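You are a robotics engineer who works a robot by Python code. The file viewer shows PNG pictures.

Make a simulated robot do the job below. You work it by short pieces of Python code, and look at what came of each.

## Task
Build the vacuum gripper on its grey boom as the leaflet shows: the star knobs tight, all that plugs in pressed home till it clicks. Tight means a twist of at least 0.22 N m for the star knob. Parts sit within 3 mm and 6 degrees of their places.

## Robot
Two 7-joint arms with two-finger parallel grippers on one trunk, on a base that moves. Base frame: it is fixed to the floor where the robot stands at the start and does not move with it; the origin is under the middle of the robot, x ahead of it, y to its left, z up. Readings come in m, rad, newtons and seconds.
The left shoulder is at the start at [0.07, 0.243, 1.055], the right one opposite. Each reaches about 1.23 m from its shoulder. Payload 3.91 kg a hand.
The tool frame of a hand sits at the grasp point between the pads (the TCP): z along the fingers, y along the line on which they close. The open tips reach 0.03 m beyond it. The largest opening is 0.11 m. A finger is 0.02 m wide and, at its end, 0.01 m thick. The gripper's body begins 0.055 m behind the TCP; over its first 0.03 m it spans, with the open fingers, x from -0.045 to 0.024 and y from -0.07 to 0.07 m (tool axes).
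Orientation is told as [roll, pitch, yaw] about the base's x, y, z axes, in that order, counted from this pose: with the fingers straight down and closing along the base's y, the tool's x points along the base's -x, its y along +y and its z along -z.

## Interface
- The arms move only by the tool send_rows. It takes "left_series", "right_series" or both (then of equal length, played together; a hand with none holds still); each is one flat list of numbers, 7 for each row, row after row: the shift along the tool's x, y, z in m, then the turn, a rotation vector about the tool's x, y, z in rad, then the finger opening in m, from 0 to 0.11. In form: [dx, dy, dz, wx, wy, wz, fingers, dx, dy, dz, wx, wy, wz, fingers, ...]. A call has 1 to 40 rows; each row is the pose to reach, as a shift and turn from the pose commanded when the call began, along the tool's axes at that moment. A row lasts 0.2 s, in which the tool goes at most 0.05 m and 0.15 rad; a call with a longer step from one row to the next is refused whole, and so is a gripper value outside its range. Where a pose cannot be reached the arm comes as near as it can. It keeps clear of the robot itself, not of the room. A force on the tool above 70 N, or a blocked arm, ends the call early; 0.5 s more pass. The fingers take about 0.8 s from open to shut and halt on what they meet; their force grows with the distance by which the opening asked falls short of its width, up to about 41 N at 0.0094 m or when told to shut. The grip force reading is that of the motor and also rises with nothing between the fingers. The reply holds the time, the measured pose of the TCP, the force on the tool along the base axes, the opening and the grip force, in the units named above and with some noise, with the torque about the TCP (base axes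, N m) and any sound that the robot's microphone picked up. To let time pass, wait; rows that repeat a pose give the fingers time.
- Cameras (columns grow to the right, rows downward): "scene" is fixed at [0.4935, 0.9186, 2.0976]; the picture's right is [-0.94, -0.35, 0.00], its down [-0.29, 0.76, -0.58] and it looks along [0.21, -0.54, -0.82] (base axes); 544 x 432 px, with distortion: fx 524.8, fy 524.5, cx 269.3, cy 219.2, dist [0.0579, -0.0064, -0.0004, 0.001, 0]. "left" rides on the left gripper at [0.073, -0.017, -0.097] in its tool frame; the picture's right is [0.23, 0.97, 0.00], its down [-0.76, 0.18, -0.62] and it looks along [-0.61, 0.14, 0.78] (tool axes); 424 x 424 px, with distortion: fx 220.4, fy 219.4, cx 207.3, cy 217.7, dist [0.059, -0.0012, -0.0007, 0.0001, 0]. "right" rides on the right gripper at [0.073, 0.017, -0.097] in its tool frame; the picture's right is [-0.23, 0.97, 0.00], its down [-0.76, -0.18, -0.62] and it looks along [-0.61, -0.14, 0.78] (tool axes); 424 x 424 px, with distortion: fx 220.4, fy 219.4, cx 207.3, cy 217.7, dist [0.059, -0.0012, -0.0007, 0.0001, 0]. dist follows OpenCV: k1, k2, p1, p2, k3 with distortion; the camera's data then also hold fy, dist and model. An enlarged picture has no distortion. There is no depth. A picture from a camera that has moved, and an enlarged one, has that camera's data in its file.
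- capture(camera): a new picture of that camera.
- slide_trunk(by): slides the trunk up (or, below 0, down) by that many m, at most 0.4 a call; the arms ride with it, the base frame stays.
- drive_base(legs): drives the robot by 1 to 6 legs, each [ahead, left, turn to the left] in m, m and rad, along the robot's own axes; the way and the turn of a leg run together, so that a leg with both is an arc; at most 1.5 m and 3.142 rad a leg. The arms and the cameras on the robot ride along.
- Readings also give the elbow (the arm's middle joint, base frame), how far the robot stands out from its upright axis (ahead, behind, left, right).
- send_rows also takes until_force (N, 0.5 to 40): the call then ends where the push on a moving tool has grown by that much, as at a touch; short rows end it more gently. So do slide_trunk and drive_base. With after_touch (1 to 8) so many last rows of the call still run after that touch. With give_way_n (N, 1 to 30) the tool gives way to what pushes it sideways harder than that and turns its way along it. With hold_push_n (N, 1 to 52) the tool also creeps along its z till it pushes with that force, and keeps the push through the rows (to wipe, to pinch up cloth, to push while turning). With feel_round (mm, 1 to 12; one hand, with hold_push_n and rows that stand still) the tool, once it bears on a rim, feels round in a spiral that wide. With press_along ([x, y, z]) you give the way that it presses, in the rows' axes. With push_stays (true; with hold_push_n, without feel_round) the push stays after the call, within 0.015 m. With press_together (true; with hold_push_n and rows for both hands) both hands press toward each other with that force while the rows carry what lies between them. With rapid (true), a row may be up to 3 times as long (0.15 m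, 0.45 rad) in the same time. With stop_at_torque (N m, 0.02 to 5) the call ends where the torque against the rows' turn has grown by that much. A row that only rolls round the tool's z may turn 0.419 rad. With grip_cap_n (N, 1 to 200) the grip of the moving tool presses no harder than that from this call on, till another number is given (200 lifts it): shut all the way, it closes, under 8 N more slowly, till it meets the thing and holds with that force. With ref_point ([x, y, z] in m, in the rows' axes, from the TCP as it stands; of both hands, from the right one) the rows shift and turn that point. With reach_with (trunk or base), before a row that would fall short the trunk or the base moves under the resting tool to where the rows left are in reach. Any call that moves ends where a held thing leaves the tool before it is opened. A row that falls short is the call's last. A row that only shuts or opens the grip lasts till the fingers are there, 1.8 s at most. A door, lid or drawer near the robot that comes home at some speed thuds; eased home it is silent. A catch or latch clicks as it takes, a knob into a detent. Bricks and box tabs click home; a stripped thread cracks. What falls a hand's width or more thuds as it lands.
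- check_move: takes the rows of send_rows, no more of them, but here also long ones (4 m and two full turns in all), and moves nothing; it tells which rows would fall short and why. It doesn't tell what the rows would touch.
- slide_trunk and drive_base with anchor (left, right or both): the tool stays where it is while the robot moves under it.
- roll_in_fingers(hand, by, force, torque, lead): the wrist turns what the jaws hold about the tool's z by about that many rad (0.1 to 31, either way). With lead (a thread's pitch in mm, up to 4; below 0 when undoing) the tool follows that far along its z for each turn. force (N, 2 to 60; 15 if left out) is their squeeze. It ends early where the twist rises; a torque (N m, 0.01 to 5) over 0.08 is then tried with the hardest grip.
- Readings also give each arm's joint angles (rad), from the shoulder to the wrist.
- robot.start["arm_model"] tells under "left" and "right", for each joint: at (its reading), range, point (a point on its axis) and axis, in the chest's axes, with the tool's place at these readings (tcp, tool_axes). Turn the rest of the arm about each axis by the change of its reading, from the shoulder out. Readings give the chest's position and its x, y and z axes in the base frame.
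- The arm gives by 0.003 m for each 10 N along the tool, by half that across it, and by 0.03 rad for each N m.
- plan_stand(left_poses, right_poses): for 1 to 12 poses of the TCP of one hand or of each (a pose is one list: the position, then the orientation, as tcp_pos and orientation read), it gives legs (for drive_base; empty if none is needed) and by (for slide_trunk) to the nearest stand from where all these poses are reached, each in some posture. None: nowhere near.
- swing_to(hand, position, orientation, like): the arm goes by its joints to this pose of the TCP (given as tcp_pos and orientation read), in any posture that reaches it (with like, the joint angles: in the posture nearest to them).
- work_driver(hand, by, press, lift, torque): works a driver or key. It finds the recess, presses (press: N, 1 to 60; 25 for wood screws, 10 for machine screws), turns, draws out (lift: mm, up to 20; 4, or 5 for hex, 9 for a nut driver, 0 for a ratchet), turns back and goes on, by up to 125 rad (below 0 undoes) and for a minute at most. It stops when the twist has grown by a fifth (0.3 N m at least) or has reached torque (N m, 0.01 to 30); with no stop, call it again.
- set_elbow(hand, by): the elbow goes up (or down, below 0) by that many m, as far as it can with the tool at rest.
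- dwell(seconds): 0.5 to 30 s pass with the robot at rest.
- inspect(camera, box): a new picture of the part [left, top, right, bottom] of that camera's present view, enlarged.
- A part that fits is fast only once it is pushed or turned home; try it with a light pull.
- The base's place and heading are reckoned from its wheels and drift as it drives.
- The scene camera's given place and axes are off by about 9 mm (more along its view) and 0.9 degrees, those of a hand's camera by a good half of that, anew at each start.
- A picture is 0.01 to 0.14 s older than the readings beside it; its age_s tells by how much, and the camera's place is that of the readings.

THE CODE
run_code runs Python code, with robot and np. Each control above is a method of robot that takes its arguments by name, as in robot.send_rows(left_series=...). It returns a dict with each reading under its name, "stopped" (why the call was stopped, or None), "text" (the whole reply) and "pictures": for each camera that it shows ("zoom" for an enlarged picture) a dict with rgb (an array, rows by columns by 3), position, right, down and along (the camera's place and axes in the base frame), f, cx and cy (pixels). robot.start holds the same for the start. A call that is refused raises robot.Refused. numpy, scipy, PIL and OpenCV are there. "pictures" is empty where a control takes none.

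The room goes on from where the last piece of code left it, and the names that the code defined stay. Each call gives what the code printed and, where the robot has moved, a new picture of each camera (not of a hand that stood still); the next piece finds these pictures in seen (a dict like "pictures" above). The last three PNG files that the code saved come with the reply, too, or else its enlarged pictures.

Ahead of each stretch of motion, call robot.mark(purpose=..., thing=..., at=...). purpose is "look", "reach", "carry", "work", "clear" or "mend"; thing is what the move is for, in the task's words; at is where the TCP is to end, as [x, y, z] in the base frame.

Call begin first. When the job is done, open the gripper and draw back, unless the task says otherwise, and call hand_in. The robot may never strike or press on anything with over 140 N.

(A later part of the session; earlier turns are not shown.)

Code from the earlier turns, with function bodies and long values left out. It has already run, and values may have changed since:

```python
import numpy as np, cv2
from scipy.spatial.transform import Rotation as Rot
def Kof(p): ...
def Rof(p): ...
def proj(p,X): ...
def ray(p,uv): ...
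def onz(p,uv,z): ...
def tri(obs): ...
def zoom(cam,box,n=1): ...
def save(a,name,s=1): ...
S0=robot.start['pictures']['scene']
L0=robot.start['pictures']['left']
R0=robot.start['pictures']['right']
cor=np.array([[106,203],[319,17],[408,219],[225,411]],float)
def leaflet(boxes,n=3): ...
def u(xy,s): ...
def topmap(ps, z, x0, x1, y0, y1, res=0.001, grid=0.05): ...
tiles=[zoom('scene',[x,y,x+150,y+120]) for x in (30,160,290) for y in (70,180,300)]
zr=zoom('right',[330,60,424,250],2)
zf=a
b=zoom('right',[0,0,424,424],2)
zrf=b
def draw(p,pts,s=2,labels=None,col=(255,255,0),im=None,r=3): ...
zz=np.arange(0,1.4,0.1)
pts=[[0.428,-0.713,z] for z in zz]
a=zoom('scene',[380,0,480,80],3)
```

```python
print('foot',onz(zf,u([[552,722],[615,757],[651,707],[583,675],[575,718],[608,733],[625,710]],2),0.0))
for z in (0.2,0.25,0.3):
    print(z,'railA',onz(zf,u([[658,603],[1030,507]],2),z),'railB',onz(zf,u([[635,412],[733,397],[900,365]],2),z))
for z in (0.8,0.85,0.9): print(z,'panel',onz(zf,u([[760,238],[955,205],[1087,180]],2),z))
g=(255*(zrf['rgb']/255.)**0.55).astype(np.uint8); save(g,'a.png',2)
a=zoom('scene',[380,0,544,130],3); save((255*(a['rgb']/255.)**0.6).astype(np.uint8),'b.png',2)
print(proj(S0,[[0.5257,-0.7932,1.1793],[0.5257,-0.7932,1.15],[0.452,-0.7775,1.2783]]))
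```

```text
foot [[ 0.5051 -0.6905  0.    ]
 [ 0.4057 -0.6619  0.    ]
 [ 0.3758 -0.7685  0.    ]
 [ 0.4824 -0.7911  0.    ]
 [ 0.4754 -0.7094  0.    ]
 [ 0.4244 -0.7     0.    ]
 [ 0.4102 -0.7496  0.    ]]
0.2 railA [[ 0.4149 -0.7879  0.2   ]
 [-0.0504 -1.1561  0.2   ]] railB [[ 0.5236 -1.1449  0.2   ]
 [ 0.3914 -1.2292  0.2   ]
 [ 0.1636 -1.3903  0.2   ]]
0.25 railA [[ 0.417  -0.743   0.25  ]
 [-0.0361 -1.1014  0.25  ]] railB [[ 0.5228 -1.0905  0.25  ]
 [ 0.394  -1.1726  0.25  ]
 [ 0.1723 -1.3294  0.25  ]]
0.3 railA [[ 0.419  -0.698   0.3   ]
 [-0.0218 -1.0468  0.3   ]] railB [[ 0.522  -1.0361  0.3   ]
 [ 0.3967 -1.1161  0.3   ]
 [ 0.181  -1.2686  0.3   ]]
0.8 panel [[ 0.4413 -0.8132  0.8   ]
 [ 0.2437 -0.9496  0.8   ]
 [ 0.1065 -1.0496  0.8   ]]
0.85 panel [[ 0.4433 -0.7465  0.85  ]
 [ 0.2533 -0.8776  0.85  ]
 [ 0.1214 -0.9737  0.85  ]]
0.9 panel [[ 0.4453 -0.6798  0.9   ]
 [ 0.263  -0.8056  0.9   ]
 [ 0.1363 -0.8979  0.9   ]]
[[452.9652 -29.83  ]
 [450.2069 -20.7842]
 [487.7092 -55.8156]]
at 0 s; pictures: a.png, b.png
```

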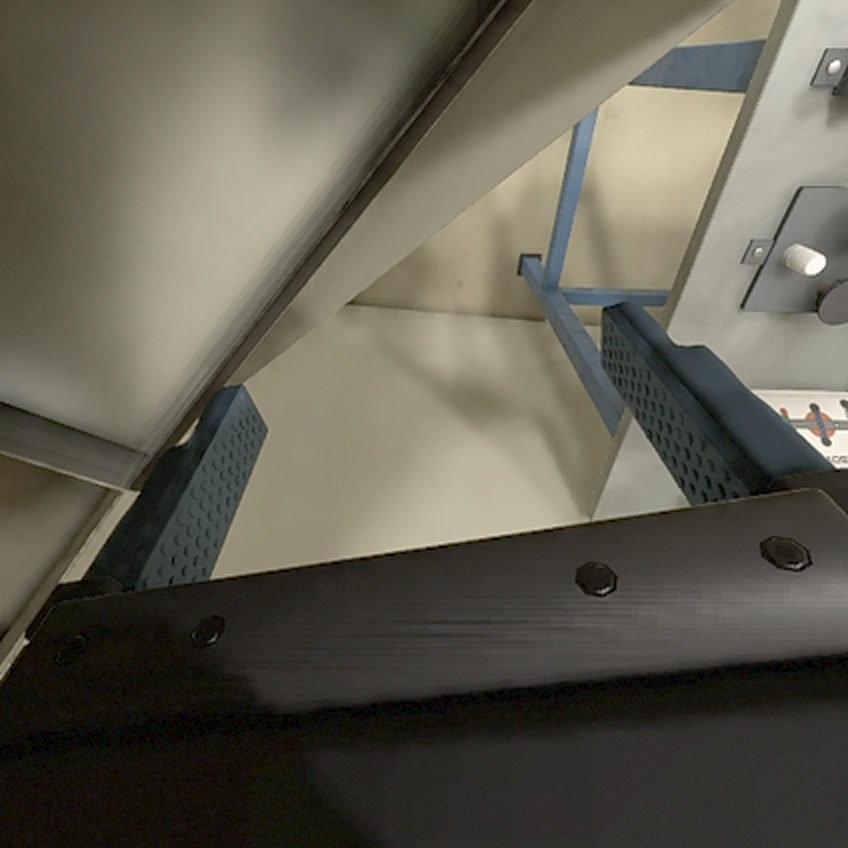

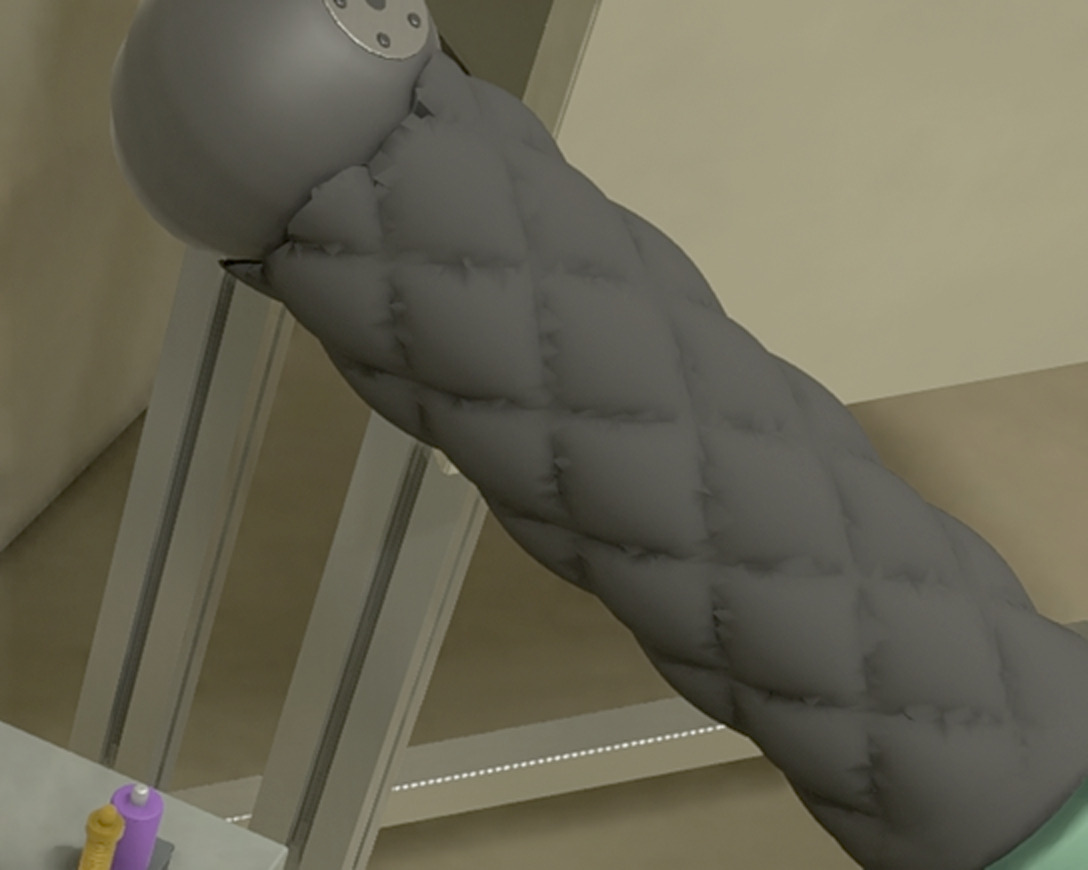

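```python
for i in range(4):
    r=robot.capture(camera='left'); p=r['pictures']['left']; print(p['position'],p['along'],p['right'])
print(r['text'], r.keys())
R0m=np.diag([-1.,1,-1])
def Rtool(o): return Rot.from_euler('xyz',o).as_matrix()@R0m
def ori(R): return Rot.from_matrix(R@R0m.T).as_euler('xyz')
st=robot.start
for h,P in (('left',L0),('right',R0)):
    Rt=Rtool(st[h+'_orientation']); t=np.array(st[h+'_tcp_pos'])
    print(h,Rt.T@(P['position']-t),Rof(P)@Rt)
Rt=Rtool(st['left_orientation']); t=np.array(st['left_tcp_pos'])
pts=[t+Rt@np.array([x,y,z]) for x in (-.01,.01) for y in (-.055,.055) for z in (0.03,0.0)]
f1=zoom('left',[70,135,150,215],3); f2=zoom('left',[265,175,345,255],3)
save(draw(f1,pts,2),'a.png'); save(draw(f2,pts,2),'b.png')
```

```text
[0.6401 0.1399 1.2098] [ 0.6062  0.142  -0.7825] [-0.2273  0.9738  0.0006]
[0.6401 0.1399 1.2098] [ 0.6062  0.142  -0.7825] [-0.2273  0.9738  0.0006]
[0.6401 0.1399 1.2098] [ 0.6062  0.142  -0.7825] [-0.2273  0.9738  0.0006]
[0.6401 0.1399 1.2098] [ 0.6062  0.142  -0.7825] [-0.2273  0.9738  0.0006]
taken dict_keys(['stopped', 'text', 'taken', 'pictures'])
left [ 0.0724 -0.0176 -0.0985] [[ 0.2273  0.9738  0.0006]
 [-0.7615  0.1781 -0.6232]
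 [-0.607   0.1412  0.782 ]]
right [ 0.0737  0.0155 -0.099 ] [[-0.2246  0.9744 -0.0012]
 [-0.762  -0.1765 -0.6231]
 [-0.6073 -0.1391  0.7821]]
at 0 s; pictures: a.png, b.png
```

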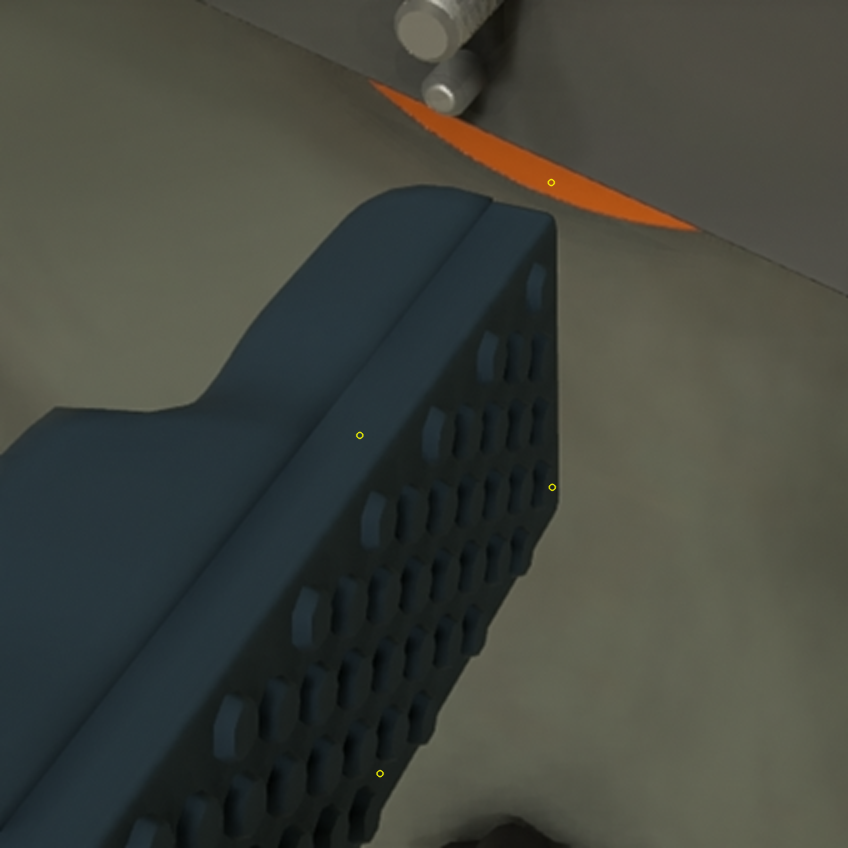

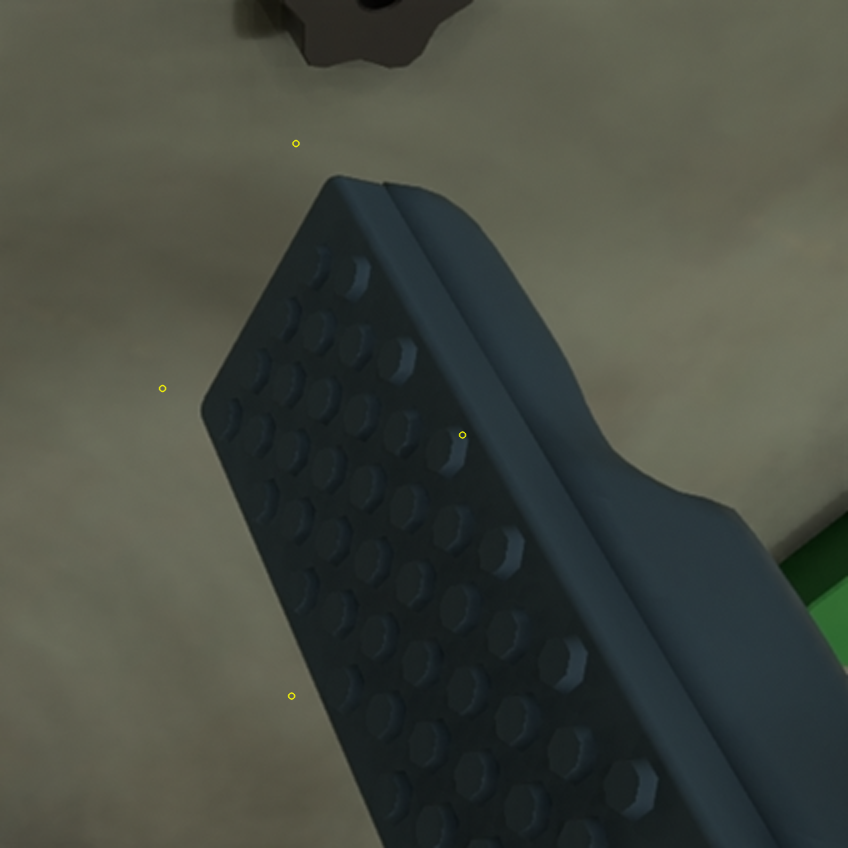

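```python
from scipy.optimize import least_squares
B=onz(z if isinstance(z,dict) else zoom('scene',[190,20,330,190]),cor[[3,2]],0.808); print('bottom',B)
zL=zoom('scene',[190,20,330,190])
d=B[1]-B[0]; d/=np.linalg.norm(d)
for i,j in ((0,0),(1,1)):
    rr=ray(zL,cor[i])[0]; t=((B[j]-zL['position'])@d)/(rr@d); print('top',zL['position']+t*rr)
AM=robot.start['arm_model']
def fk(h,q):
    m=AM[h]; R=np.eye(3); t=np.zeros(3); pts=[]
    for i in range(7):
        p=np.array(m['point'][i]); Ri=Rot.from_rotvec(np.array(m['axis'][i])/np.linalg.norm(m['axis'][i])*(q[i]-m['at'][i])).as_matrix()
        pts.append(R@p+t)
        t=t+R@(p-Ri@p); R=R@Ri
    return R@np.array(m['tcp'])+t, R@np.array(m['tool_axes']).T, np.array(pts)
def ik(h,pos,yaw,chest,q0=None):
    m=AM[h]; lo,hi=np.array(m['range']).T
    q0=np.clip(np.array(m['at'] if q0 is None else q0),lo+1e-3,hi-1e-3)
    Rt=Rtool([0,0,yaw])
    def f(q):
        p,R,_=fk(h,q)
        return np.r_[(p+chest-pos)*100,Rot.from_matrix(R@Rt.T).as_rotvec()*30,0.05*(q-q0),0.3*((2*q-lo-hi)/(hi-lo))**5]
    s=least_squares(f,q0,bounds=(lo,hi))
    p,R,pts=fk(h,s.x)
    return s.x,np.linalg.norm(p+chest-pos),pts[3]+chest
for ch in ([0.18,0,1.205],[0.18,0,1.305]):
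  ch=np.array(ch); print(ch)
  for h,P in (('left',[[1.116,.218,.84,.14],[.806,.19,.93,-.24],[1.162,.384,.84,-.24],[.85,.563,.84,-.3],[.73,-.11,.93,-.24],[1.1,.01,.84,-1.5],[.795,.358,.84,-.24]]),('right',[[.54,-.42,.88,-.24],[.6,-.17,.87,-.24],[.6,-.17,1.0,-.24],[.91,.163,.97,-.24],[.70,.217,.97,-.24],[.67,-.09,1.0,-.24],[.7,-.4,.86,-.24]])):
    q=None
    for p in P:
        q,e,el=ik(h,np.array(p[:3]),p[3],ch,q); print(h,p,np.round(q,2),round(e,4),np.round(el,2))
```

```text
bottom [[ 0.9529 -0.047   0.808 ]
 [ 0.8482 -0.4526  0.808 ]]
top [ 1.1002 -0.085   1.0646]
top [ 0.9967 -0.4909  1.0646]
[0.18  0.    1.205]
left [1.116, 0.218, 0.84, 0.14] [ 1.41  0.56 -1.66  1.22 -1.64  1.37 -2.32] 0.0 [0.71 0.5  1.13]
left [0.806, 0.19, 0.93, -0.24] [ 1.57  0.89 -1.76  2.12 -1.66  1.41 -2.15] 0.0 [0.61 0.64 1.2 ]
left [1.162, 0.384, 0.84, -0.24] [ 1.42  0.62 -1.67  1.   -1.57  1.35 -3.  ] 0.0003 [0.69 0.53 1.14]
left [0.85, 0.563, 0.84, -0.3] [ 1.4   1.31 -1.71  1.78 -1.68  1.29 -2.95] 0.0 [0.41 0.76 1.17]
left [0.73, -0.11, 0.93, -0.24] [ 1.6   0.32 -1.79  2.04 -1.63  1.37 -1.67] 0.0 [0.76 0.38 1.22]
left [1.1, 0.01, 0.84, -1.5] [ 1.91  0.09 -2.57  1.54 -1.58  0.57 -3.  ] 0.0573 [0.76 0.27 1.36]
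left [0.795, 0.358, 0.84, -0.24] [ 1.45  1.16 -1.81  2.07 -1.78  1.3  -2.44] 0.0 [0.49 0.73 1.17]
right [0.54, -0.42, 0.88, -0.24] [ 2.08 -0.22  2.46  2.51 -1.3  -0.73 -1.93] 0.0141 [ 0.72 -0.15  1.45]
right [0.6, -0.17, 0.87, -0.24] [ 2.09 -0.4   2.57  2.51 -1.34 -1.01 -1.7 ] 0.1391 [ 0.69 -0.05  1.43]
right [0.6, -0.17, 1.0, -0.24] [ 2.43 -0.4   2.57  2.51 -1.79 -0.94 -1.34] 0.1385 [ 0.59 -0.05  1.57]
right [0.91, 0.163, 0.97, -0.24] [ 1.49 -0.4   2.57  0.03 -2.42 -1.86  0.64] 0.2115 [ 0.74 -0.05  1.14]
right [0.7, 0.217, 0.97, -0.24] [ 1.42 -0.4   2.57  0.03 -2.27 -2.01  0.68] 0.3785 [ 0.74 -0.05  1.11]
right [0.67, -0.09, 1.0, -0.24] [ 2.4  -0.4   2.57  2.45 -1.73 -1.06 -1.34] 0.2025 [ 0.6  -0.05  1.56]
right [0.7, -0.4, 0.86, -0.24] [ 2.11 -0.3   2.57  2.26 -1.54 -0.64 -1.46] 0.0001 [ 0.7  -0.1   1.45]
[0.18  0.    1.305]
left [1.116, 0.218, 0.84, 0.14] [ 1.29  0.51 -1.64  1.13 -1.7   1.29 -2.36] 0.0 [0.71 0.48 1.17]
left [0.806, 0.19, 0.93, -0.24] [ 1.38  0.88 -1.74  2.06 -1.82  1.36 -2.16] 0.0 [0.61 0.64 1.23]
left [1.162, 0.384, 0.84, -0.24] [ 1.34  0.58 -1.73  0.92 -1.57  1.23 -3.  ] 0.0056 [0.7  0.51 1.19]
left [0.85, 0.563, 0.84, -0.3] [ 1.3   1.25 -1.78  1.7  -1.72  1.13 -2.95] 0.0 [0.44 0.74 1.25]
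left [0.73, -0.11, 0.93, -0.24] [ 1.43  0.32 -1.81  1.98 -1.8   1.37 -1.68] 0.0 [0.76 0.38 1.23]
left [1.1, 0.01, 0.84, -1.5] [ 1.77  0.08 -2.57  1.44 -1.65  0.56 -3.  ] 0.0541 [0.78 0.27 1.39]
left [0.795, 0.358, 0.84, -0.24] [ 1.3   1.11 -1.82  1.99 -1.89  1.19 -2.43] 0.0 [0.5  0.71 1.23]
right [0.54, -0.42, 0.88, -0.24] [ 1.82 -0.25  2.5   2.46 -0.99 -0.85 -2.06] 0.0001 [ 0.76 -0.13  1.41]
right [0.6, -0.17, 0.87, -0.24] [ 1.84 -0.4   2.57  2.4  -1.17 -1.07 -1.76] 0.1429 [ 0.73 -0.05  1.42]
right [0.6, -0.17, 1.0, -0.24] [ 2.16 -0.4   2.57  2.51 -1.44 -0.98 -1.62] 0.1384 [ 0.67 -0.05  1.57]
right [0.91, 0.163, 0.97, -0.24] [ 1.36 -0.4   2.57  0.03 -2.48 -1.73  0.63] 0.1985 [ 0.73 -0.05  1.18]
right [0.7, 0.217, 0.97, -0.24] [ 1.26 -0.4   2.57  0.03 -2.33 -1.87  0.64] 0.3538 [ 0.71 -0.05  1.13]
right [0.67, -0.09, 1.0, -0.24] [ 1.27 -0.33  2.57  0.03 -2.67 -2.01  0.57] 0.4332 [ 0.73 -0.08  1.13]
right [0.7, -0.4, 0.86, -0.24] [ 1.08  0.28  1.64  0.03 -1.49 -1.84 -0.11] 0.3567 [ 0.69 -0.43  1.07]
at 0 s; pictures: 065_zoom.png, 066_zoom.png
```

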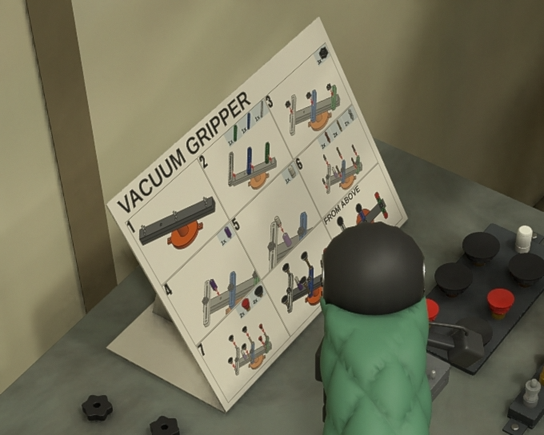

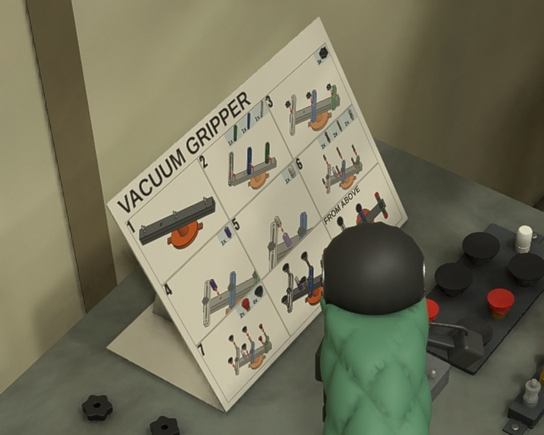

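```python
def ikb(pos,yaw,stand,q0,h='left'):
    bx,by,hd,tz=stand
    Rb=Rot.from_euler('z',hd).as_matrix()
    pl=Rb.T@(np.array(pos)-np.array([bx,by,0]))
    q,e,el=ik(h,pl,yaw-hd,np.array([0.0104,0,1.055+tz]),q0)
    return q,e,Rb@el+np.array([bx,by,0])
PP=[[1.116,.218,.84,.14],[.806,.19,.93,-.24],[1.162,.384,.84,-.24],[.85,.563,.84,-.3],[.73,-.11,.93,-.24],[.73,-.11,.93,1.33],[.54,-.42,.88,1.33],[.54,-.42,1.05,1.33],[.6,-.17,.87,1.33],[.74,-.42,.86,1.33],[.70,.217,.97,1.33],[.70,.217,1.05,1.33],[.8,.19,.93,2.9],[1.1,.01,.84,4.47],[1.0,.01,.84,4.47]]
for stand in ([0.17,-0.05,-0.25,0.15],[0.2,-0.08,-0.15,0.15],[0.18,0,-0.3,0.15]):
    print(stand); q=None
    for p in PP:
        q,e,el=ikb(p[:3],p[3],stand,q); print(p,np.round(q,2),round(e,4),np.round(el,2))
    Rb=Rot.from_euler('z',stand[2]).as_matrix()
    print('right tcp',Rb@np.array(st['right_tcp_pos'])+[stand[0],stand[1],stand[3]],'elbow',Rb@np.array(st['right_elbow'])+[stand[0],stand[1],stand[3]])
```

```text
[0.17, -0.05, -0.25, 0.15]
[1.116, 0.218, 0.84, 0.14] [ 1.36  0.98 -1.6   1.42 -1.65  1.36 -2.3 ] 0.0 [0.72 0.5  1.14]
[0.806, 0.19, 0.93, -0.24] [ 1.44  1.34 -1.63  2.25 -1.71  1.45 -2.21] 0.0 [0.58 0.63 1.18]
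[1.162, 0.384, 0.84, -0.24] [ 1.36  1.05 -1.61  1.17 -1.58  1.34 -3.  ] 0.0 [0.7  0.53 1.15]
[0.85, 0.563, 0.84, -0.3] [ 0.4   1.73 -0.9   1.83 -1.57  1.07 -3.  ] 0.0052 [0.43 0.69 1.27]
[0.73, -0.11, 0.93, -0.24] [ 1.52  0.72 -1.72  2.24 -1.7   1.45 -1.6 ] 0.0 [0.8  0.38 1.18]
[0.73, -0.11, 0.93, 1.33] [ 1.58  0.72 -1.78  2.24 -1.69  1.41 -0.03] 0.0 [0.8  0.38 1.21]
[0.54, -0.42, 0.88, 1.33] [ 1.5  -0.02 -1.79  1.94 -1.71  1.39  0.41] 0.0 [ 0.81 -0.01  1.16]
[0.54, -0.42, 1.05, 1.33] [ 1.82 -0.01 -1.7   1.97 -1.38  1.35  0.38] 0.0 [ 0.8  -0.    1.34]
[0.6, -0.17, 0.87, 1.33] [ 1.5   0.49 -1.86  2.34 -1.84  1.38  0.32] 0.0 [0.83 0.26 1.16]
[0.74, -0.42, 0.86, 1.33] [ 1.48  0.12 -1.78  1.67 -1.67  1.37  0.01] 0.0 [0.83 0.06 1.16]
[0.7, 0.217, 0.97, 1.33] [ 1.41  1.51 -1.54  2.48 -1.67  1.5  -0.59] 0.0001 [0.5  0.67 1.2 ]
[0.7, 0.217, 1.05, 1.33] [ 1.59  1.52 -1.51  2.49 -1.5   1.63 -0.59] 0.0001 [0.5  0.67 1.21]
[0.8, 0.19, 0.93, 2.9] [ 1.42  1.35 -1.61  2.27 -1.71  1.45  0.94] 0.0 [0.58 0.63 1.18]
[1.1, 0.01, 0.84, 4.47] [ 1.4   0.73 -1.65  1.42 -1.67  1.37  2.28] 0.0 [0.79 0.39 1.13]
[1.0, 0.01, 0.84, 4.47] [ 1.36  0.84 -1.63  1.71 -1.73  1.39  2.46] 0.0 [0.76 0.44 1.13]
right tcp [ 0.4831 -0.9486  1.3293] elbow [ 0.6142 -0.4687  1.4798]
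[0.2, -0.08, -0.15, 0.15]
[1.116, 0.218, 0.84, 0.14] [ 1.37  0.91 -1.62  1.44 -1.66  1.36 -2.32] 0.0 [0.72 0.5  1.14]
[0.806, 0.19, 0.93, -0.24] [ 1.47  1.28 -1.66  2.27 -1.71  1.45 -2.24] 0.0 [0.57 0.62 1.19]
[1.162, 0.384, 0.84, -0.24] [ 1.41  0.97 -1.68  1.19 -1.57  1.32 -3.  ] 0.0017 [0.7  0.52 1.15]
[0.85, 0.563, 0.84, -0.3] [-0.15  1.74 -0.36  1.83 -1.57  1.04 -3.  ] 0.0083 [0.43 0.67 1.28]
[0.73, -0.11, 0.93, -0.24] [ 1.5   0.66 -1.71  2.28 -1.72  1.47 -1.61] 0.0 [0.79 0.38 1.17]
[0.73, -0.11, 0.93, 1.33] [ 1.58  0.65 -1.79  2.28 -1.69  1.4  -0.03] 0.0 [0.8  0.38 1.21]
[0.54, -0.42, 0.88, 1.33] [ 1.47 -0.09 -1.78  1.99 -1.74  1.42  0.43] 0.0 [ 0.82 -0.01  1.15]
[0.54, -0.42, 1.05, 1.33] [ 1.82 -0.08 -1.67  2.02 -1.39  1.36  0.41] 0.0 [ 0.81 -0.01  1.34]
[0.6, -0.17, 0.87, 1.33] [ 1.5   0.42 -1.88  2.38 -1.86  1.38  0.33] 0.0 [0.83 0.26 1.16]
[0.74, -0.42, 0.86, 1.33] [ 1.48  0.05 -1.78  1.73 -1.69  1.37  0.03] 0.0 [0.84 0.06 1.15]
[0.7, 0.217, 0.97, 1.33] [ 1.46  1.47 -1.59  2.49 -1.67  1.51 -0.63] 0.0001 [0.48 0.66 1.2 ]
[0.7, 0.217, 1.05, 1.33] [ 1.69  1.47 -1.61  2.5  -1.49  1.61 -0.63] 0.0001 [0.48 0.66 1.22]
[0.8, 0.19, 0.93, 2.9] [ 1.47  1.29 -1.66  2.28 -1.71  1.45  0.91] 0.0 [0.56 0.63 1.18]
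[1.1, 0.01, 0.84, 4.47] [ 1.4   0.67 -1.66  1.46 -1.67  1.37  2.28] 0.0 [0.79 0.39 1.13]
[1.0, 0.01, 0.84, 4.47] [ 1.37  0.78 -1.64  1.73 -1.74  1.39  2.46] 0.0 [0.76 0.44 1.12]
right tcp [ 0.6013 -0.9429  1.3293] elbow [ 0.6838 -0.4523  1.4798]
[0.18, 0, -0.3, 0.15]
[1.116, 0.218, 0.84, 0.14] [ 1.35  1.01 -1.59  1.49 -1.67  1.36 -2.21] 0.0 [0.75 0.54 1.14]
[0.806, 0.19, 0.93, -0.24] [ 1.44  1.32 -1.63  2.3  -1.72  1.46 -2.1 ] 0.0 [0.63 0.65 1.18]
[1.162, 0.384, 0.84, -0.24] [ 1.36  1.1  -1.62  1.28 -1.59  1.33 -2.9 ] 0.0 [0.72 0.58 1.15]
[0.85, 0.563, 0.84, -0.3] [ 0.88  1.75 -1.34  1.91 -1.61  1.11 -2.96] 0.0 [0.44 0.74 1.25]
[0.73, -0.11, 0.93, -0.24] [ 1.56  0.67 -1.76  2.22 -1.69  1.42 -1.52] 0.0 [0.84 0.37 1.2 ]
[0.73, -0.11, 0.93, 1.33] [ 1.58  0.67 -1.79  2.22 -1.68  1.4   0.05] 0.0 [0.84 0.37 1.21]
[0.54, -0.42, 0.88, 1.33] [ 1.49 -0.05 -1.77  1.86 -1.7   1.4   0.42] 0.0 [ 0.81 -0.01  1.16]
[0.54, -0.42, 1.05, 1.33] [ 1.81 -0.05 -1.69  1.89 -1.38  1.37  0.39] 0.0 [ 0.8  -0.    1.33]
[0.6, -0.17, 0.87, 1.33] [ 1.5   0.43 -1.86  2.3  -1.82  1.37  0.39] 0.0 [0.86 0.25 1.17]
[0.74, -0.42, 0.86, 1.33] [ 1.48  0.08 -1.77  1.61 -1.66  1.37  0.03] 0.0 [0.84 0.06 1.15]
[0.7, 0.217, 0.97, 1.33] [ 1.2   1.47 -1.33  2.51 -1.67  1.54 -0.47] 0.0071 [0.56 0.7  1.18]
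[0.7, 0.217, 1.05, 1.33] [ 1.36  1.46 -1.27  2.51 -1.48  1.65 -0.46] 0.0081 [0.57 0.69 1.2 ]
[0.8, 0.19, 0.93, 2.9] [ 1.39  1.33 -1.58  2.31 -1.72  1.47  1.05] 0.0 [0.63 0.66 1.18]
[1.1, 0.01, 0.84, 4.47] [ 1.39  0.74 -1.63  1.46 -1.68  1.38  2.36] 0.0 [0.82 0.41 1.13]
[1.0, 0.01, 0.84, 4.47] [ 1.34  0.83 -1.6   1.73 -1.75  1.41  2.54] 0.0 [0.79 0.46 1.12]
right tcp [ 0.4478 -0.9131  1.3293] elbow [ 0.6027 -0.4404  1.4798]
at 0 s; pictures: none, as the robot has not moved
```

```python
PP=[[1.116,.218,.84,3.28],[.806,.19,.93,2.9],[1.162,.384,.84,2.9],[.85,.563,.84,2.84],[.73,-.11,.93,2.9],[1.1,.01,.84,4.47],[1.0,.01,.84,4.47],[.73,-.11,.93,3.5],[.54,-.42,.88,1.33],[.54,-.42,1.05,1.33],[.6,-.17,.87,1.33],[.74,-.42,.86,1.33],[.70,.217,.97,1.33],[.70,.217,1.05,1.33]]
for stand in ([0.15,0,0,0.15],[0.16,-0.06,0,0.15],[0.15,-0.04,-0.08,0.15]):
    print(stand); q=np.array([1.4,0.6,-1.6,1.2,-1.6,1.3,0.8])
    for p in PP:
        q,e,el=ikb(p[:3],p[3],stand,q); print(p,np.round(q,2),round(e,4),np.round(el,2))
    Rb=Rot.from_euler('z',stand[2]).as_matrix()
    print('right tcp',Rb@np.array(st['right_tcp_pos'])+[stand[0],stand[1],stand[3]],'elbow',Rb@np.array(st['right_elbow'])+[stand[0],stand[1],stand[3]])
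print('wall floor line',onz(zrf,u([[350,303],[540,321]],2),0))
print('table rear',onz(S0,[[178,148],[43,279]],0.808))
```

```text
[0.15, 0, 0, 0.15]
[1.116, 0.218, 0.84, 3.28] [ 1.42  0.52 -1.68  1.15 -1.61  1.36  0.78] 0.0 [0.7  0.48 1.13]
[0.806, 0.19, 0.93, 2.9] [ 1.56  0.88 -1.75  2.07 -1.66  1.42  0.96] 0.0 [0.59 0.64 1.2 ]
[1.162, 0.384, 0.84, 2.9] [ 1.41  0.58 -1.65  0.9  -1.57  1.36  0.09] 0.0 [0.69 0.51 1.13]
[0.85, 0.563, 0.84, 2.84] [ 1.29  1.28 -1.57  1.74 -1.69  1.33  0.17] 0.0 [0.4  0.75 1.15]
[0.73, -0.11, 0.93, 2.9] [ 1.59  0.32 -1.78  2.   -1.62  1.38  1.43] 0.0 [0.74 0.38 1.22]
[1.1, 0.01, 0.84, 4.47] [ 1.43  0.26 -1.71  1.09 -1.6   1.36  2.17] 0.0 [0.75 0.35 1.13]
[1.0, 0.01, 0.84, 4.47] [ 1.43  0.4  -1.71  1.43 -1.67  1.37  2.39] 0.0 [0.73 0.42 1.13]
[0.73, -0.11, 0.93, 3.5] [ 1.61  0.32 -1.79  2.   -1.62  1.37  2.03] 0.0 [0.74 0.38 1.22]
[0.54, -0.42, 0.88, 1.33] [ 1.36 -0.3  -1.7   1.68 -1.77  1.52  0.19] 0.0 [0.71 0.05 1.1 ]
[0.54, -0.42, 1.05, 1.33] [ 1.75 -0.31 -1.62  1.72 -1.41  1.44  0.19] 0.0 [0.72 0.04 1.3 ]
[0.6, -0.17, 0.87, 1.33] [ 1.52  0.15 -1.84  2.11 -1.75  1.35  0.17] 0.0 [0.76 0.29 1.17]
[0.74, -0.42, 0.86, 1.33] [ 1.38 -0.24 -1.69  1.36 -1.73  1.46 -0.19] 0.0 [0.73 0.08 1.11]
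[0.7, 0.217, 0.97, 1.33] [ 1.63  1.02 -1.76  2.32 -1.63  1.45 -0.51] 0.0 [0.53 0.69 1.22]
[0.7, 0.217, 1.05, 1.33] [ 1.82  1.02 -1.79  2.33 -1.47  1.48 -0.52] 0.0 [0.53 0.68 1.28]
right tcp [ 0.6757 -0.7932  1.3293] elbow [ 0.684  -0.2958  1.4798]
[0.16, -0.06, 0, 0.15]
[1.116, 0.218, 0.84, 3.28] [ 1.42  0.6  -1.67  1.19 -1.61  1.36  0.73] 0.0 [0.69 0.46 1.14]
[0.806, 0.19, 0.93, 2.9] [ 1.55  0.99 -1.73  2.1  -1.67  1.43  0.87] 0.0 [0.56 0.62 1.2 ]
[1.162, 0.384, 0.84, 2.9] [ 1.41  0.64 -1.64  0.9  -1.57  1.36  0.02] 0.0 [0.68 0.48 1.13]
[0.85, 0.563, 0.84, 2.84] [ 1.26  1.33 -1.54  1.69 -1.67  1.32  0.06] 0.0 [0.39 0.7  1.16]
[0.73, -0.11, 0.93, 2.9] [ 1.59  0.44 -1.78  2.09 -1.65  1.39  1.41] 0.0 [0.73 0.38 1.21]
[1.1, 0.01, 0.84, 4.47] [ 1.43  0.37 -1.71  1.19 -1.61  1.36  2.16] 0.0 [0.74 0.34 1.14]
[1.0, 0.01, 0.84, 4.47] [ 1.42  0.5  -1.7   1.51 -1.68  1.37  2.36] 0.0 [0.72 0.41 1.13]
[0.73, -0.11, 0.93, 3.5] [ 1.6   0.44 -1.79  2.09 -1.64  1.38  2.01] 0.0 [0.73 0.38 1.22]
[0.54, -0.42, 0.88, 1.33] [ 1.41 -0.21 -1.74  1.84 -1.75  1.48  0.26] 0.0 [0.74 0.03 1.12]
[0.54, -0.42, 1.05, 1.33] [ 1.78 -0.21 -1.64  1.87 -1.4   1.4   0.25] 0.0 [0.74 0.03 1.32]
[0.6, -0.17, 0.87, 1.33] [ 1.52  0.27 -1.86  2.22 -1.79  1.36  0.17] 0.0 [0.76 0.29 1.17]
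[0.74, -0.42, 0.86, 1.33] [ 1.42 -0.13 -1.73  1.52 -1.7   1.43 -0.14] 0.0 [0.76 0.07 1.13]
[0.7, 0.217, 0.97, 1.33] [ 1.61  1.16 -1.74  2.34 -1.64  1.47 -0.62] 0.0 [0.48 0.66 1.21]
[0.7, 0.217, 1.05, 1.33] [ 1.82  1.16 -1.78  2.35 -1.48  1.52 -0.63] 0.0 [0.47 0.66 1.26]
right tcp [ 0.6857 -0.8532  1.3293] elbow [ 0.694  -0.3558  1.4798]
[0.15, -0.04, -0.08, 0.15]
[1.116, 0.218, 0.84, 3.28] [ 1.41  0.69 -1.66  1.22 -1.62  1.36  0.77] 0.0 [0.7  0.47 1.14]
[0.806, 0.19, 0.93, 2.9] [ 1.53  1.06 -1.72  2.12 -1.67  1.43  0.91] 0.0 [0.57 0.63 1.19]
[1.162, 0.384, 0.84, 2.9] [ 1.4   0.73 -1.64  0.96 -1.57  1.36  0.07] 0.0 [0.69 0.5  1.13]
[0.85, 0.563, 0.84, 2.84] [ 1.21  1.42 -1.51  1.73 -1.67  1.3   0.1 ] 0.0 [0.39 0.71 1.17]
[0.73, -0.11, 0.93, 2.9] [ 1.58  0.5  -1.77  2.1  -1.65  1.4   1.44] 0.0 [0.75 0.38 1.21]
[1.1, 0.01, 0.84, 4.47] [ 1.43  0.44 -1.7   1.21 -1.62  1.36  2.19] 0.0 [0.75 0.35 1.14]
[1.0, 0.01, 0.84, 4.47] [ 1.41  0.57 -1.69  1.53 -1.69  1.37  2.39] 0.0 [0.73 0.42 1.13]
[0.73, -0.11, 0.93, 3.5] [ 1.59  0.49 -1.78  2.09 -1.65  1.39  2.04] 0.0 [0.75 0.38 1.21]
[0.54, -0.42, 0.88, 1.33] [ 1.44 -0.17 -1.75  1.82 -1.73  1.45  0.27] 0.0 [0.75 0.03 1.14]
[0.54, -0.42, 1.05, 1.33] [ 1.78 -0.16 -1.66  1.85 -1.39  1.4   0.26] 0.0 [0.74 0.03 1.32]
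[0.6, -0.17, 0.87, 1.33] [ 1.52  0.31 -1.86  2.21 -1.79  1.36  0.2 ] 0.0 [0.77 0.29 1.17]
[0.74, -0.42, 0.86, 1.33] [ 1.44 -0.08 -1.74  1.51 -1.68  1.41 -0.12] 0.0 [0.76 0.07 1.14]
[0.7, 0.217, 0.97, 1.33] [ 1.6   1.22 -1.72  2.37 -1.65  1.48 -0.58] 0.0 [0.5  0.67 1.21]
[0.7, 0.217, 1.05, 1.33] [ 1.81  1.22 -1.77  2.37 -1.48  1.54 -0.59] 0.0 [0.49 0.67 1.25]
right tcp [ 0.6106 -0.8727  1.3293] elbow [ 0.6587 -0.3775  1.4798]
wall floor line [[ 0.929  -1.0829  0.    ]
 [ 1.1095 -0.5507  0.    ]]
table rear [[ 1.205  -0.1015  0.808 ]
 [ 1.3308  0.4738  0.808 ]]
at 0 s; pictures: none, as the robot has not moved
```

```python
FING0=(f1,f2)
robot.mark(purpose='reach',thing='stand at the table, within reach of the bars and the boom',at=[0.872,0.108,1.26])
r=robot.slide_trunk(by=0.15); print(r['text'])
r=robot.drive_base(legs=[[0.16,-0.05,0]]); print(r['text'])
last=r
```

```text
time_s: 2.3
left_tcp_pos: [0.7129, 0.1574, 1.2441]
left_orientation: [0.001, 0.001, 0.0]
left_force: [0.3, 0.3, -0.2]
left_wrist_torque: [-0.02, -0.01, -0.03]
left_grip_width: 0.11
left_finger_force: 0.0
left_joint angles: [1.628, 0.695, -1.121, 1.848, -1.391, 2.021, -1.937]
left_elbow: [0.5082, 0.561, 1.2152]
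right_tcp_pos: [0.5245, -0.7944, 1.3029]
right_orientation: [0.015, 0.007, 0.001]
right_force: [0.6, 0.6, -0.6]
right_wrist_torque: [-0.04, 0.0, 0.0]
right_grip_width: 0.1099
right_finger_force: 0.1
right_joint angles: [2.098, 0.033, 1.463, 1.602, -2.1, -1.644, -1.682]
right_elbow: [0.5327, -0.3007, 1.452]
the right forearm leant on something, up to 65 N
trunk travel left (down, up): [-0.622, 0.318]
robot x, y, heading: [0.0015, -0.0027, 0.001]
stands out: [0.772, 0.27, 0.655, 0.865]
chest position: [0.0123, -0.001, 1.1748]
chest axes: [[0.9999, -0.0002, -0.0102], [0.0002, 1.0, 0.0009], [0.0102, -0.0009, 0.9999]]
hardest press of base, trunk or arm so far: 58 N
stops so far: 1
stopped: the arm was blocked (right forearm on something outside, right, 1.54 m up); the commanded pose is now the measured one
time_s: 4.7
left_tcp_pos: [0.8711, 0.1096, 1.2428]
left_orientation: [0.001, 0.001, 0.004]
left_force: [0.0, 0.4, -0.6]
left_wrist_torque: [0.0, 0.0, -0.04]
left_grip_width: 0.11
left_finger_force: 0.1
left_joint angles: [1.628, 0.693, -1.121, 1.848, -1.391, 2.021, -1.937]
left_elbow: [0.6658, 0.5107, 1.2146]
right_tcp_pos: [0.6865, -0.8418, 1.3024]
right_orientation: [0.012, 0.006, 0.0]
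right_force: [-0.6, 0.3, 0.8]
right_wrist_torque: [-0.02, 0.0, 0.04]
right_grip_width: 0.1099
right_finger_force: 0.0
right_joint angles: [2.098, 0.033, 1.461, 1.602, -2.1, -1.646, -1.681]
right_elbow: [0.6957, -0.3455, 1.4497]
the right forearm leant on something, up to 24 N
trunk travel left (down, up): [-0.62, 0.32]
robot x, y, heading: [0.1602, -0.0517, 0.002]
stands out: [0.771, 0.27, 0.655, 0.864]
chest position: [0.1709, -0.0518, 1.1726]
chest axes: [[1.0, 0.0026, -0.0095], [-0.0026, 1.0, 0.0006], [0.0095, -0.0006, 1.0]]
hardest press of base, trunk or arm so far: 58 N
stops so far: 1
at 5 s; hardest press of base, trunk or arm so far: 58 N; pictures: scene, right, left
```

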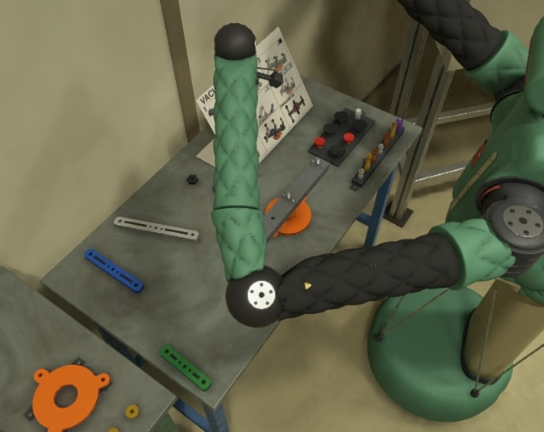

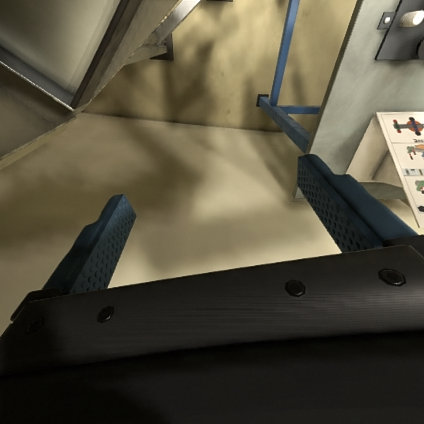

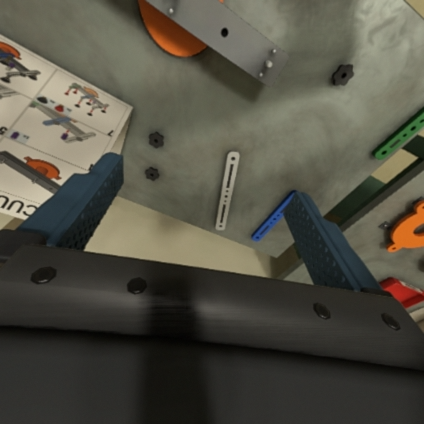

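```python
r=robot.dwell(seconds=0.6); print(r['text']); last=r
p=robot.capture(camera='left')['pictures']['left']
Rt=Rtool(r['left_orientation']); t=np.array(r['left_tcp_pos'])
print(p['position'],Rt.T@(p['position']-t),Rof(p)@Rt)
print(seen['left']['position'])
```

```text
time_s: 5.3
left_tcp_pos: [0.8726, 0.1089, 1.2424]
left_orientation: [0.001, 0.001, 0.004]
left_force: [0.3, -0.8, 0.1]
left_mean force: [-0.07, -0.18, 0.05]
left_wrist_torque: [0.02, 0.0, -0.01]
left_grip_width: 0.11
left_finger_force: 0.1
left_joint angles: [1.627, 0.691, -1.121, 1.847, -1.391, 2.021, -1.937]
left_elbow: [0.6638, 0.5102, 1.2142]
right_tcp_pos: [0.6863, -0.8413, 1.3007]
right_orientation: [0.013, 0.007, 0.002]
right_force: [0.4, -0.2, 0.8]
right_mean force: [-0.06, 0.45, -0.04]
right_wrist_torque: [-0.02, 0.01, -0.01]
right_grip_width: 0.1099
right_finger_force: 0.1
right_joint angles: [2.098, 0.033, 1.463, 1.6, -2.098, -1.646, -1.679]
right_elbow: [0.6962, -0.3461, 1.4481]
trunk travel left (down, up): [-0.62, 0.32]
robot x, y, heading: [0.16, -0.0516, 0.002]
stands out: [0.772, 0.27, 0.655, 0.864]
chest position: [0.1711, -0.0518, 1.1726]
chest axes: [[0.9999, 0.0027, -0.0099], [-0.0027, 1.0, 0.0006], [0.0099, -0.0006, 1.0]]
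hardest press of base, trunk or arm so far: 58 N
stops so far: 1
[0.7996 0.0922 1.3386] [ 0.0732 -0.0163 -0.0961] [[ 0.2268  0.9739 -0.0014]
 [-0.7613  0.1764 -0.6238]
 [-0.6074  0.1425  0.7815]]
[0.7978 0.0911 1.3394]
at 5 s; hardest press of base, trunk or arm so far: 58 N; pictures: scene
```

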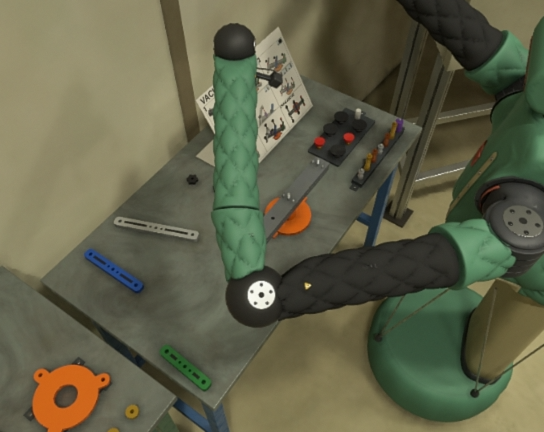

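```python
T1=zoom('scene',[300,100,390,172],3); save(T1,'a.png',2)
T2=zoom('scene',[335,112,425,196],3); save(T2,'b.png',2)
lf=leaflet([[x,y,x+80,y+64] for x in (215,250) for y in (60,100)]); save(lf[700:,480:],'c.png',1.3)
```

```text
at 5 s; hardest press of base, trunk or arm so far: 58 N; pictures: a.png, b.png, c.png
```

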